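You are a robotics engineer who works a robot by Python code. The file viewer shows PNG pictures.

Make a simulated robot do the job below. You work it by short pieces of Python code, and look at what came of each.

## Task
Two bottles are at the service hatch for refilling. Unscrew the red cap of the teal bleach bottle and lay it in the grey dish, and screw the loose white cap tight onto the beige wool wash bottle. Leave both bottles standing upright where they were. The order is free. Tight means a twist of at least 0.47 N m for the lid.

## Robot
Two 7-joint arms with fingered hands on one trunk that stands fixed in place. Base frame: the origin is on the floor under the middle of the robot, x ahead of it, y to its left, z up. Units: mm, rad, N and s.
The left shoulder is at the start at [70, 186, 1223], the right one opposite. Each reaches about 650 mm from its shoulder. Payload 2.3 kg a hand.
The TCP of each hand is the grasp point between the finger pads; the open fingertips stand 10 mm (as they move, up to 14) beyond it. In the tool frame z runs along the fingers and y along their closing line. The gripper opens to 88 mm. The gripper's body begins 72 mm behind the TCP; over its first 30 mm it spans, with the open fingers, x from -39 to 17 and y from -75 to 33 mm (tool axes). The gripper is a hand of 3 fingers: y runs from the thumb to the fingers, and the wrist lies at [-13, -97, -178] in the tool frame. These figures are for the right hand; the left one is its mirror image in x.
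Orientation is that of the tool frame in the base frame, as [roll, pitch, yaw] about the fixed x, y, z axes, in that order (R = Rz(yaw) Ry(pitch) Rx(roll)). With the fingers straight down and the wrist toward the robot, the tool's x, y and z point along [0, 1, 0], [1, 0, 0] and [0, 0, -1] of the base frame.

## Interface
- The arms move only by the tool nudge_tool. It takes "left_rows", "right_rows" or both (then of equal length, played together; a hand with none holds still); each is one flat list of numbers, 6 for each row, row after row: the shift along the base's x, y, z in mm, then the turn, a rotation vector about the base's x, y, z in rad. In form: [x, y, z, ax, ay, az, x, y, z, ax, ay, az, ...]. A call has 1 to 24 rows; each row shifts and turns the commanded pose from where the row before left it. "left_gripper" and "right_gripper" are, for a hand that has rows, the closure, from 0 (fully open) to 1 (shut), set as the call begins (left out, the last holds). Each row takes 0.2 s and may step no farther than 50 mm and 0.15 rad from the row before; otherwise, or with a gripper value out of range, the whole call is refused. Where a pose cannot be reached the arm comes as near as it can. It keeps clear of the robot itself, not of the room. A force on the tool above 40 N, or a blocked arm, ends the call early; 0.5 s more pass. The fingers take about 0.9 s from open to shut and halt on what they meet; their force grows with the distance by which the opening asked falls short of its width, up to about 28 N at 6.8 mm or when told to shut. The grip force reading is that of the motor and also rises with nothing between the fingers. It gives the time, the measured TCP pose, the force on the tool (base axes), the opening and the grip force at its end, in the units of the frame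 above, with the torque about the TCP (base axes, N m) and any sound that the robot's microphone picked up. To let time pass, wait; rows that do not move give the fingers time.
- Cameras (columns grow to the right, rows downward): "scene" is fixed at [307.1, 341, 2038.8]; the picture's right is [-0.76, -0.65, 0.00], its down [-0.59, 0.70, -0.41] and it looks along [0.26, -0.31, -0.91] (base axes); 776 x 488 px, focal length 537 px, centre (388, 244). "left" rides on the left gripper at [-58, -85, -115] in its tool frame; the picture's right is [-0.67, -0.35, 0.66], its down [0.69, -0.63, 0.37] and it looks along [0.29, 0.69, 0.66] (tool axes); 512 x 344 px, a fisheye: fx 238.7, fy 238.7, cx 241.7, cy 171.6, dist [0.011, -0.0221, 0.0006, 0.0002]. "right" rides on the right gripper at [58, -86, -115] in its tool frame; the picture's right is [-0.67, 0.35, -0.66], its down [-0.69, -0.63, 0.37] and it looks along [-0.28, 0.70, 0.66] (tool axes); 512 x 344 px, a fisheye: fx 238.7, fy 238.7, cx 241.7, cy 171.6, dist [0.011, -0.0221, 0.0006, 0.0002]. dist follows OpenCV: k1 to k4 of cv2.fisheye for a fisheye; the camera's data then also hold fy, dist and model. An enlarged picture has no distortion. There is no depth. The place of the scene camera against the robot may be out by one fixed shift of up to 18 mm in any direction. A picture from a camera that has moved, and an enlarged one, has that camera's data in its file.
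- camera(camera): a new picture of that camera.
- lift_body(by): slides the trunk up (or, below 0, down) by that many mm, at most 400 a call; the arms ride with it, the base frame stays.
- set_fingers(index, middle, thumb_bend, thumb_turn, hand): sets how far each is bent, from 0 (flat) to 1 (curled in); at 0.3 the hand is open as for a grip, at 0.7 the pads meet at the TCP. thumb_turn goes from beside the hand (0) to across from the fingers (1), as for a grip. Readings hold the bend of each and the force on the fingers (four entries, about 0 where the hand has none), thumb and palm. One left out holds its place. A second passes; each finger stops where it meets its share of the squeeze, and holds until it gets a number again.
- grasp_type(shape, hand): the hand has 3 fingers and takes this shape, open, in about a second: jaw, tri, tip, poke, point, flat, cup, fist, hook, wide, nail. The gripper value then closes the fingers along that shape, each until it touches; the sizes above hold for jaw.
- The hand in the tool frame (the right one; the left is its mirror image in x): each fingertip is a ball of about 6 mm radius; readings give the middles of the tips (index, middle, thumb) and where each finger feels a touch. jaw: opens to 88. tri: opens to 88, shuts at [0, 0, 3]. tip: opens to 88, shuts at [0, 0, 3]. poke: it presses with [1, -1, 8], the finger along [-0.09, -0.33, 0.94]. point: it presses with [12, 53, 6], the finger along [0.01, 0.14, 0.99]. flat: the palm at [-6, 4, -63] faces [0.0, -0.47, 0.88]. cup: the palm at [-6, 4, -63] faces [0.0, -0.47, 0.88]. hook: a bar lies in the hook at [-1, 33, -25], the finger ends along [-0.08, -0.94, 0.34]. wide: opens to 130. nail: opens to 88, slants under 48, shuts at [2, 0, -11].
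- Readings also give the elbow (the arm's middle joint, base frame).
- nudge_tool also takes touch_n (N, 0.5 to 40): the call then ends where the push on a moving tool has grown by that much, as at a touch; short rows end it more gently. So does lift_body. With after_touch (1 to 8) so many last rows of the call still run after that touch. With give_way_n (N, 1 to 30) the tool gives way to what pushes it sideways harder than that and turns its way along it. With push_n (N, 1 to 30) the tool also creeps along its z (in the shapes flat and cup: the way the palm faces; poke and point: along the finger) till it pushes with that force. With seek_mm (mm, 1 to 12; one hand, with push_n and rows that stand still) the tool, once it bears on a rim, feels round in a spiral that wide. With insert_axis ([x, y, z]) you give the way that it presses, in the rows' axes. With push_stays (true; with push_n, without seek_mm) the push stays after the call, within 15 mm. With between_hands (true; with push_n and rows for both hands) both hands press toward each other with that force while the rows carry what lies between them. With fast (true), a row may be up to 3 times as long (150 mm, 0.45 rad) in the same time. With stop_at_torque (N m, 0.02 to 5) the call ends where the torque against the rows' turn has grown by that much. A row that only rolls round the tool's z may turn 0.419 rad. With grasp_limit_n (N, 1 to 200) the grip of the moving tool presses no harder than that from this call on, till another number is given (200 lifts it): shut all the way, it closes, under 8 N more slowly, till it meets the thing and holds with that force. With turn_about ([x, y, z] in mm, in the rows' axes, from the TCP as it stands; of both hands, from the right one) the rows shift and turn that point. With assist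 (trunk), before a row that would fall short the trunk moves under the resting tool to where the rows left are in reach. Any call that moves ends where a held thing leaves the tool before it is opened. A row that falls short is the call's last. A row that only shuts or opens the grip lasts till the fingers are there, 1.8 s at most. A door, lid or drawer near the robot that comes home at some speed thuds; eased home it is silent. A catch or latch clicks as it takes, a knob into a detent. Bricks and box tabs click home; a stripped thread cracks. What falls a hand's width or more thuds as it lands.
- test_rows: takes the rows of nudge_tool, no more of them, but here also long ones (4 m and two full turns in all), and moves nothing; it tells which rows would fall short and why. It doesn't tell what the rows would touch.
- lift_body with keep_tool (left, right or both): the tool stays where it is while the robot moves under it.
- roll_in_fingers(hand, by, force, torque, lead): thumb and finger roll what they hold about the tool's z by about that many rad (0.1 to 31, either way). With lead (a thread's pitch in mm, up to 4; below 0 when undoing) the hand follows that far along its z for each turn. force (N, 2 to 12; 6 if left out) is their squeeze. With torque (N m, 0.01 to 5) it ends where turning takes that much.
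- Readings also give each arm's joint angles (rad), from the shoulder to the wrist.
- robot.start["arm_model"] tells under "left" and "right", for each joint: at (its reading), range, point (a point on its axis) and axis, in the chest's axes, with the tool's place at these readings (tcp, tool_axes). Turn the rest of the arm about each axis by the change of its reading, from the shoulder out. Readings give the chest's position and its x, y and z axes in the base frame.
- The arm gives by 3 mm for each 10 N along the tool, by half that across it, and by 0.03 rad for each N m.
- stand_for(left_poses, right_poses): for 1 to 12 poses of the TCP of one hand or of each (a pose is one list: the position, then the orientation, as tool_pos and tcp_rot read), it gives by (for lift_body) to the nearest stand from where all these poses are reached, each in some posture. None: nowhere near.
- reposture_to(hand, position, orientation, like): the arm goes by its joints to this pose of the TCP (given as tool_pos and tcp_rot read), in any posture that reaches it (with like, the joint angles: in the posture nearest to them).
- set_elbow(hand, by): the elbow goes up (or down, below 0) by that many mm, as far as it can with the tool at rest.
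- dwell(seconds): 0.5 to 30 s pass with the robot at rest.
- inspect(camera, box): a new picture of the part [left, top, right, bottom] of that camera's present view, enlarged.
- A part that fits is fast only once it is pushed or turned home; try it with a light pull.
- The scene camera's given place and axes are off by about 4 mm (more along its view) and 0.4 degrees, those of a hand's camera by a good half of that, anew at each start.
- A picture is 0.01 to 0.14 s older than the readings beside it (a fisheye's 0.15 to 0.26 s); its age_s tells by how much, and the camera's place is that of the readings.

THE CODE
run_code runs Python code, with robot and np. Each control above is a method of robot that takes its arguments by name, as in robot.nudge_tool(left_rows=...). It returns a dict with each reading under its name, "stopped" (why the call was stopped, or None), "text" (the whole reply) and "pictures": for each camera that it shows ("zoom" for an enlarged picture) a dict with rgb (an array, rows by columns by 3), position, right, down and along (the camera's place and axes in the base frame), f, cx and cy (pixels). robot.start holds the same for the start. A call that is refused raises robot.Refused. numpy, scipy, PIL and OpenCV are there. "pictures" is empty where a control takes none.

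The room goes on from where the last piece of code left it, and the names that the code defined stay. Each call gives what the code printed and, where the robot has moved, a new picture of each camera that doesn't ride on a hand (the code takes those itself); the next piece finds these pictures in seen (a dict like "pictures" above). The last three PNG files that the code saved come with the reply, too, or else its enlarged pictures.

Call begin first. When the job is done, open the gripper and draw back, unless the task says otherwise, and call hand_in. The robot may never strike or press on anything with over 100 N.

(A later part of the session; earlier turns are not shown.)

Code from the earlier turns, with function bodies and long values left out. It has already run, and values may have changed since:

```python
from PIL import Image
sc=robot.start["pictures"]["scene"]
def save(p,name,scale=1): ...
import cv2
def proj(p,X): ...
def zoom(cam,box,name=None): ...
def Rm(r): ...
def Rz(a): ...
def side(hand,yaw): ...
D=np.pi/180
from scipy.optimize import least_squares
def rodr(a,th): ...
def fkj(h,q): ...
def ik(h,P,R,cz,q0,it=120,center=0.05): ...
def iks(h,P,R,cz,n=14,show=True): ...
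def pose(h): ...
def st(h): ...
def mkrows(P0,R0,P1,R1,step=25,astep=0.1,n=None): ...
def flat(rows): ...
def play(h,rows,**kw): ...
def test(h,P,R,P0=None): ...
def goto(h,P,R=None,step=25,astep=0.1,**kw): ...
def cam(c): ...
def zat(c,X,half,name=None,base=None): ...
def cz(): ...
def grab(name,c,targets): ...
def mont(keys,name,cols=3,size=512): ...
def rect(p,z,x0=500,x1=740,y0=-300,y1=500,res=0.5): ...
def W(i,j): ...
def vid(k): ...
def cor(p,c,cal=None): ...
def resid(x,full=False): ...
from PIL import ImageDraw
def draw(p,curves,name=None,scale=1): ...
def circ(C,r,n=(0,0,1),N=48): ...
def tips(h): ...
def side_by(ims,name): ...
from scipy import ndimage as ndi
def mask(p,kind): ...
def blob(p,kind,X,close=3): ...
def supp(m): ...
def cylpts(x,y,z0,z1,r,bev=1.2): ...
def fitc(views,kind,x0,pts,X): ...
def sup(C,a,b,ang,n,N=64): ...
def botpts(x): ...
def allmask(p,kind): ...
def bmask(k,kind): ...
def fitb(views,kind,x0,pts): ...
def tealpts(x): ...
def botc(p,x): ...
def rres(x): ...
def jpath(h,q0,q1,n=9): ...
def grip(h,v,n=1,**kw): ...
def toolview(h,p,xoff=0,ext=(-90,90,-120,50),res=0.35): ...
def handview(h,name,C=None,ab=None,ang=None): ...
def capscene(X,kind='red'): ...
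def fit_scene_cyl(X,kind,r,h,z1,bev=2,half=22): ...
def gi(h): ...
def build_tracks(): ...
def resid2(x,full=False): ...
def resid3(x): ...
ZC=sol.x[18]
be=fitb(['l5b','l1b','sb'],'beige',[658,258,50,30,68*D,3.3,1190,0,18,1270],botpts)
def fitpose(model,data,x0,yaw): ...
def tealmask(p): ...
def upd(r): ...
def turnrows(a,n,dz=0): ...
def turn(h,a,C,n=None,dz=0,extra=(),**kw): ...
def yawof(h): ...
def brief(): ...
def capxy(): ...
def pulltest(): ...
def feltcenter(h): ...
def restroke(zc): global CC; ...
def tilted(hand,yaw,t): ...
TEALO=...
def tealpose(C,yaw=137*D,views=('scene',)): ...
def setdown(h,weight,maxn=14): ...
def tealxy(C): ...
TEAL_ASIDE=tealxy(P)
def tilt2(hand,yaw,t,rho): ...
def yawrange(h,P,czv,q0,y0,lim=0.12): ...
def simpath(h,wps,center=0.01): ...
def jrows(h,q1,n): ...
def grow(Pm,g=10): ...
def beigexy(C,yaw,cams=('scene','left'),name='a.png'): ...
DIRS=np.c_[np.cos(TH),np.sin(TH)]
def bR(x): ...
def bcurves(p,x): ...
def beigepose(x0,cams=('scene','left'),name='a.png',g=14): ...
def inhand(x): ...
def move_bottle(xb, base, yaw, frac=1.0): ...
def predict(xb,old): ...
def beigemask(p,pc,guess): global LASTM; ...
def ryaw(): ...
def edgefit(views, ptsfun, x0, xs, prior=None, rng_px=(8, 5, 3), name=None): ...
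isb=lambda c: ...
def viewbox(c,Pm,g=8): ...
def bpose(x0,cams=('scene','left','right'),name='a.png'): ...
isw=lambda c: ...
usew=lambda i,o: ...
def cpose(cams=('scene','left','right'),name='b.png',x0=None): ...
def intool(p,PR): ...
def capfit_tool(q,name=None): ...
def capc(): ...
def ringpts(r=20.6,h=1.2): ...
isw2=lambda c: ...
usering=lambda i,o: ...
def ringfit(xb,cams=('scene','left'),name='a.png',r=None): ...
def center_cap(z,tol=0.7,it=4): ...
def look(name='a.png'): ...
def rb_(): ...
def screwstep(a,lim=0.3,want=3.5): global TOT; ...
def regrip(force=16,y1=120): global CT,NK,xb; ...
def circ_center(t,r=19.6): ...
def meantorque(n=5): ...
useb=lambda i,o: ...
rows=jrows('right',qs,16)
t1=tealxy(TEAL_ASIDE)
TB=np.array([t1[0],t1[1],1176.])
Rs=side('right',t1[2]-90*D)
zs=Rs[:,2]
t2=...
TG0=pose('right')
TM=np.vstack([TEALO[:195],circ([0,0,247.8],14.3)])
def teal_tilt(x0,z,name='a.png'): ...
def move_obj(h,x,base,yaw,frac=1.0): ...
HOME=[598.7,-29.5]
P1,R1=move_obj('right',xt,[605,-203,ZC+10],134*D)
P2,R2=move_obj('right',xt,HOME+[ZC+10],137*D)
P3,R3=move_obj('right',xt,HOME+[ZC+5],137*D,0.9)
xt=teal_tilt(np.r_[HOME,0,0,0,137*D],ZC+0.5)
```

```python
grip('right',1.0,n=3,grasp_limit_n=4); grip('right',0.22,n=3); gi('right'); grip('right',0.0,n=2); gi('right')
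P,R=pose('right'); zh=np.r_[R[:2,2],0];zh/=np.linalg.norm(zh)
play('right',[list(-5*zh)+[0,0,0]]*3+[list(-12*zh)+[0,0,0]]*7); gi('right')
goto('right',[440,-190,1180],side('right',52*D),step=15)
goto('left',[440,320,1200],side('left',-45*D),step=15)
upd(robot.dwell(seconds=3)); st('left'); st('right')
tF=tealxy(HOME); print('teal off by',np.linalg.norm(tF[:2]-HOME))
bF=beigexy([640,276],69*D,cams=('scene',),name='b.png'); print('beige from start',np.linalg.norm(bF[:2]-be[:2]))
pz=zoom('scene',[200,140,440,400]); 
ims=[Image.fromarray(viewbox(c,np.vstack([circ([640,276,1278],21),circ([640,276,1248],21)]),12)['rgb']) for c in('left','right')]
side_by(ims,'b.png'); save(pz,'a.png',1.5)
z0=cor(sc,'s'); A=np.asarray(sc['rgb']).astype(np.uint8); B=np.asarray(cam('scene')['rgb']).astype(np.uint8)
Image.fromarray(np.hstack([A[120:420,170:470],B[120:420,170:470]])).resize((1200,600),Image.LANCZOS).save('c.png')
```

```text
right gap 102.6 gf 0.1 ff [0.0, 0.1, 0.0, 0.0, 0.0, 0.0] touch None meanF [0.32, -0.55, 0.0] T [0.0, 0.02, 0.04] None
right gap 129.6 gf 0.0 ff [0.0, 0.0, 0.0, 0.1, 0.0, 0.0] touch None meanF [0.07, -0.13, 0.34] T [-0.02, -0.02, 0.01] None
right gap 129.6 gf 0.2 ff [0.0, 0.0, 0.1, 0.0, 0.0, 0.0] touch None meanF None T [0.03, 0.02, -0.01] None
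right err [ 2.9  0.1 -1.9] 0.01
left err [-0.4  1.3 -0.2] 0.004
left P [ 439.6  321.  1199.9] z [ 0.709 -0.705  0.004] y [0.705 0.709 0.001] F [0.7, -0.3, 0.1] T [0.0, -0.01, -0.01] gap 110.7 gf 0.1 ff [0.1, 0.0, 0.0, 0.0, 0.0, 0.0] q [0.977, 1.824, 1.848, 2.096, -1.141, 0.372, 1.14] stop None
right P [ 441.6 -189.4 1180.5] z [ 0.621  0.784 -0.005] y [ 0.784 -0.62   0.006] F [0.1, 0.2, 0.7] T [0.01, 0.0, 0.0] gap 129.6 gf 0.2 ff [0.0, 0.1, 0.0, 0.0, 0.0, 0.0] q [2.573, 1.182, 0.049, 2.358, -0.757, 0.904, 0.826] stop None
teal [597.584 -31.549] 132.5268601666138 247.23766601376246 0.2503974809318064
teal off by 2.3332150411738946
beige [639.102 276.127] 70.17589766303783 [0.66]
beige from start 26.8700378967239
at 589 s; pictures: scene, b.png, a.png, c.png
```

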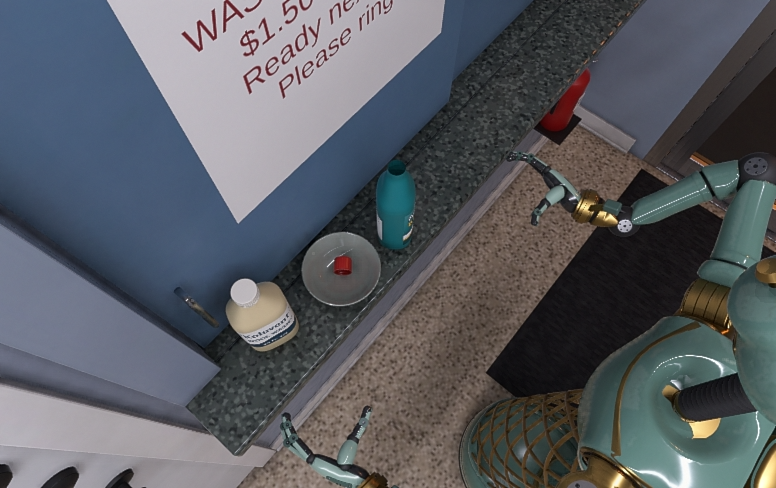

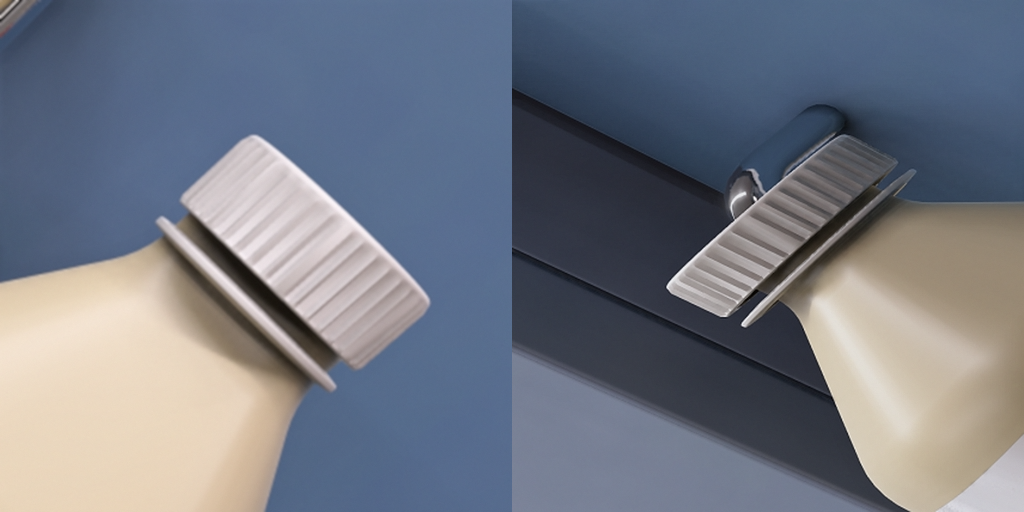

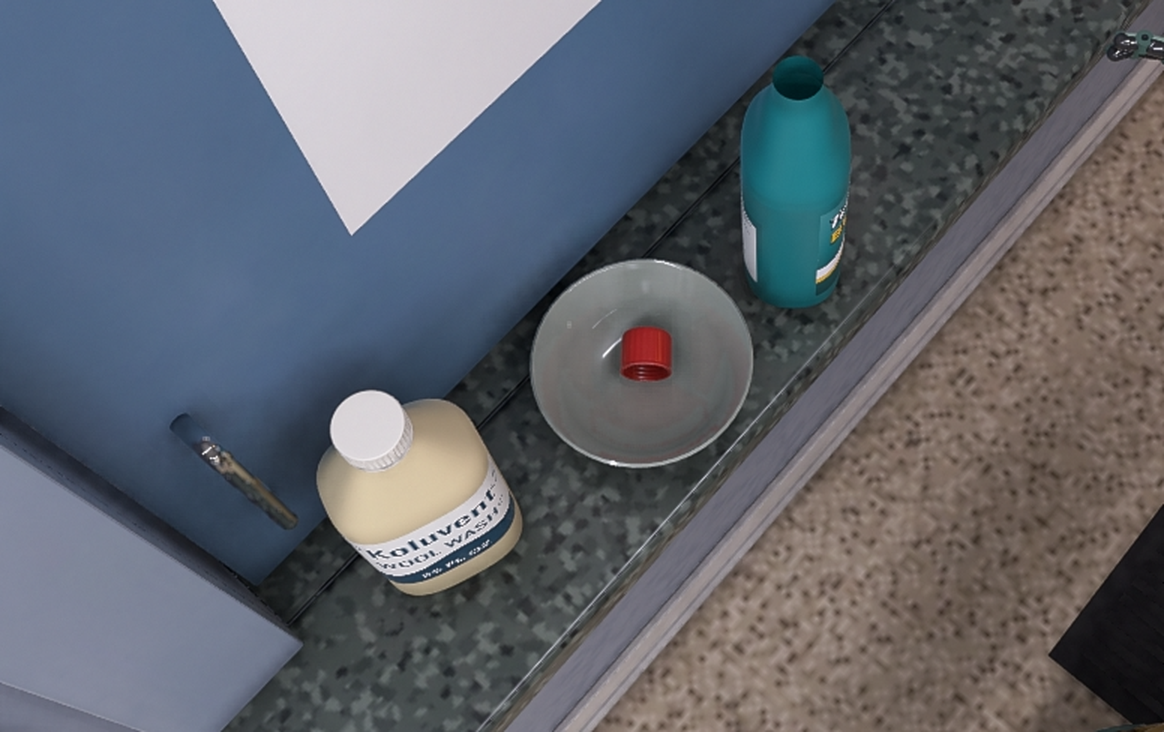

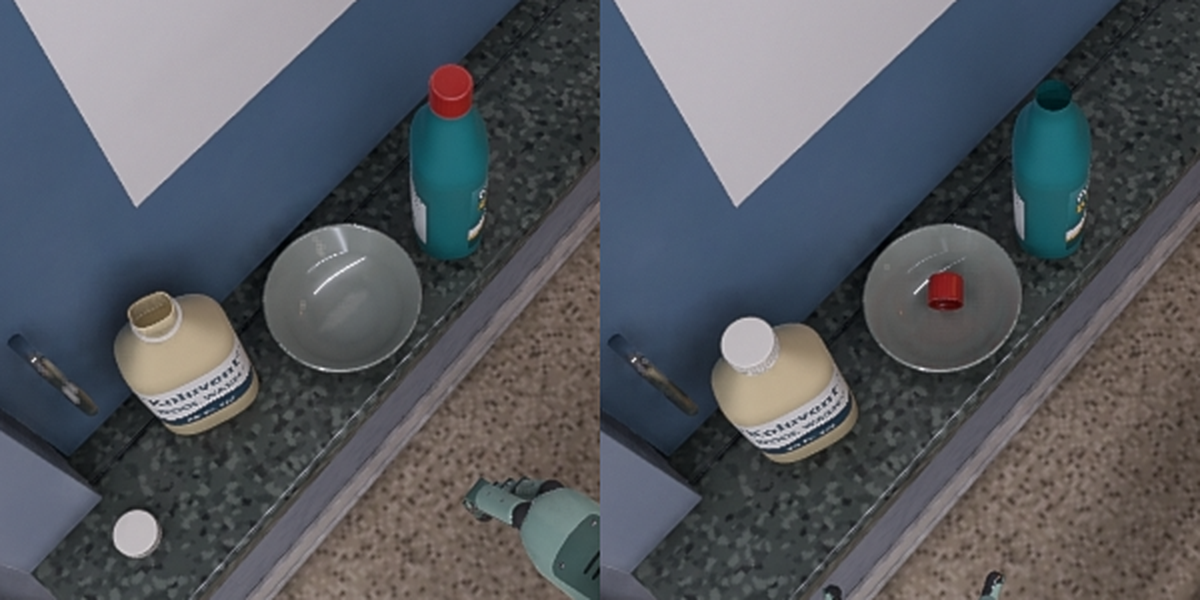

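Request:
hand_in()

```text
Handed in.
```

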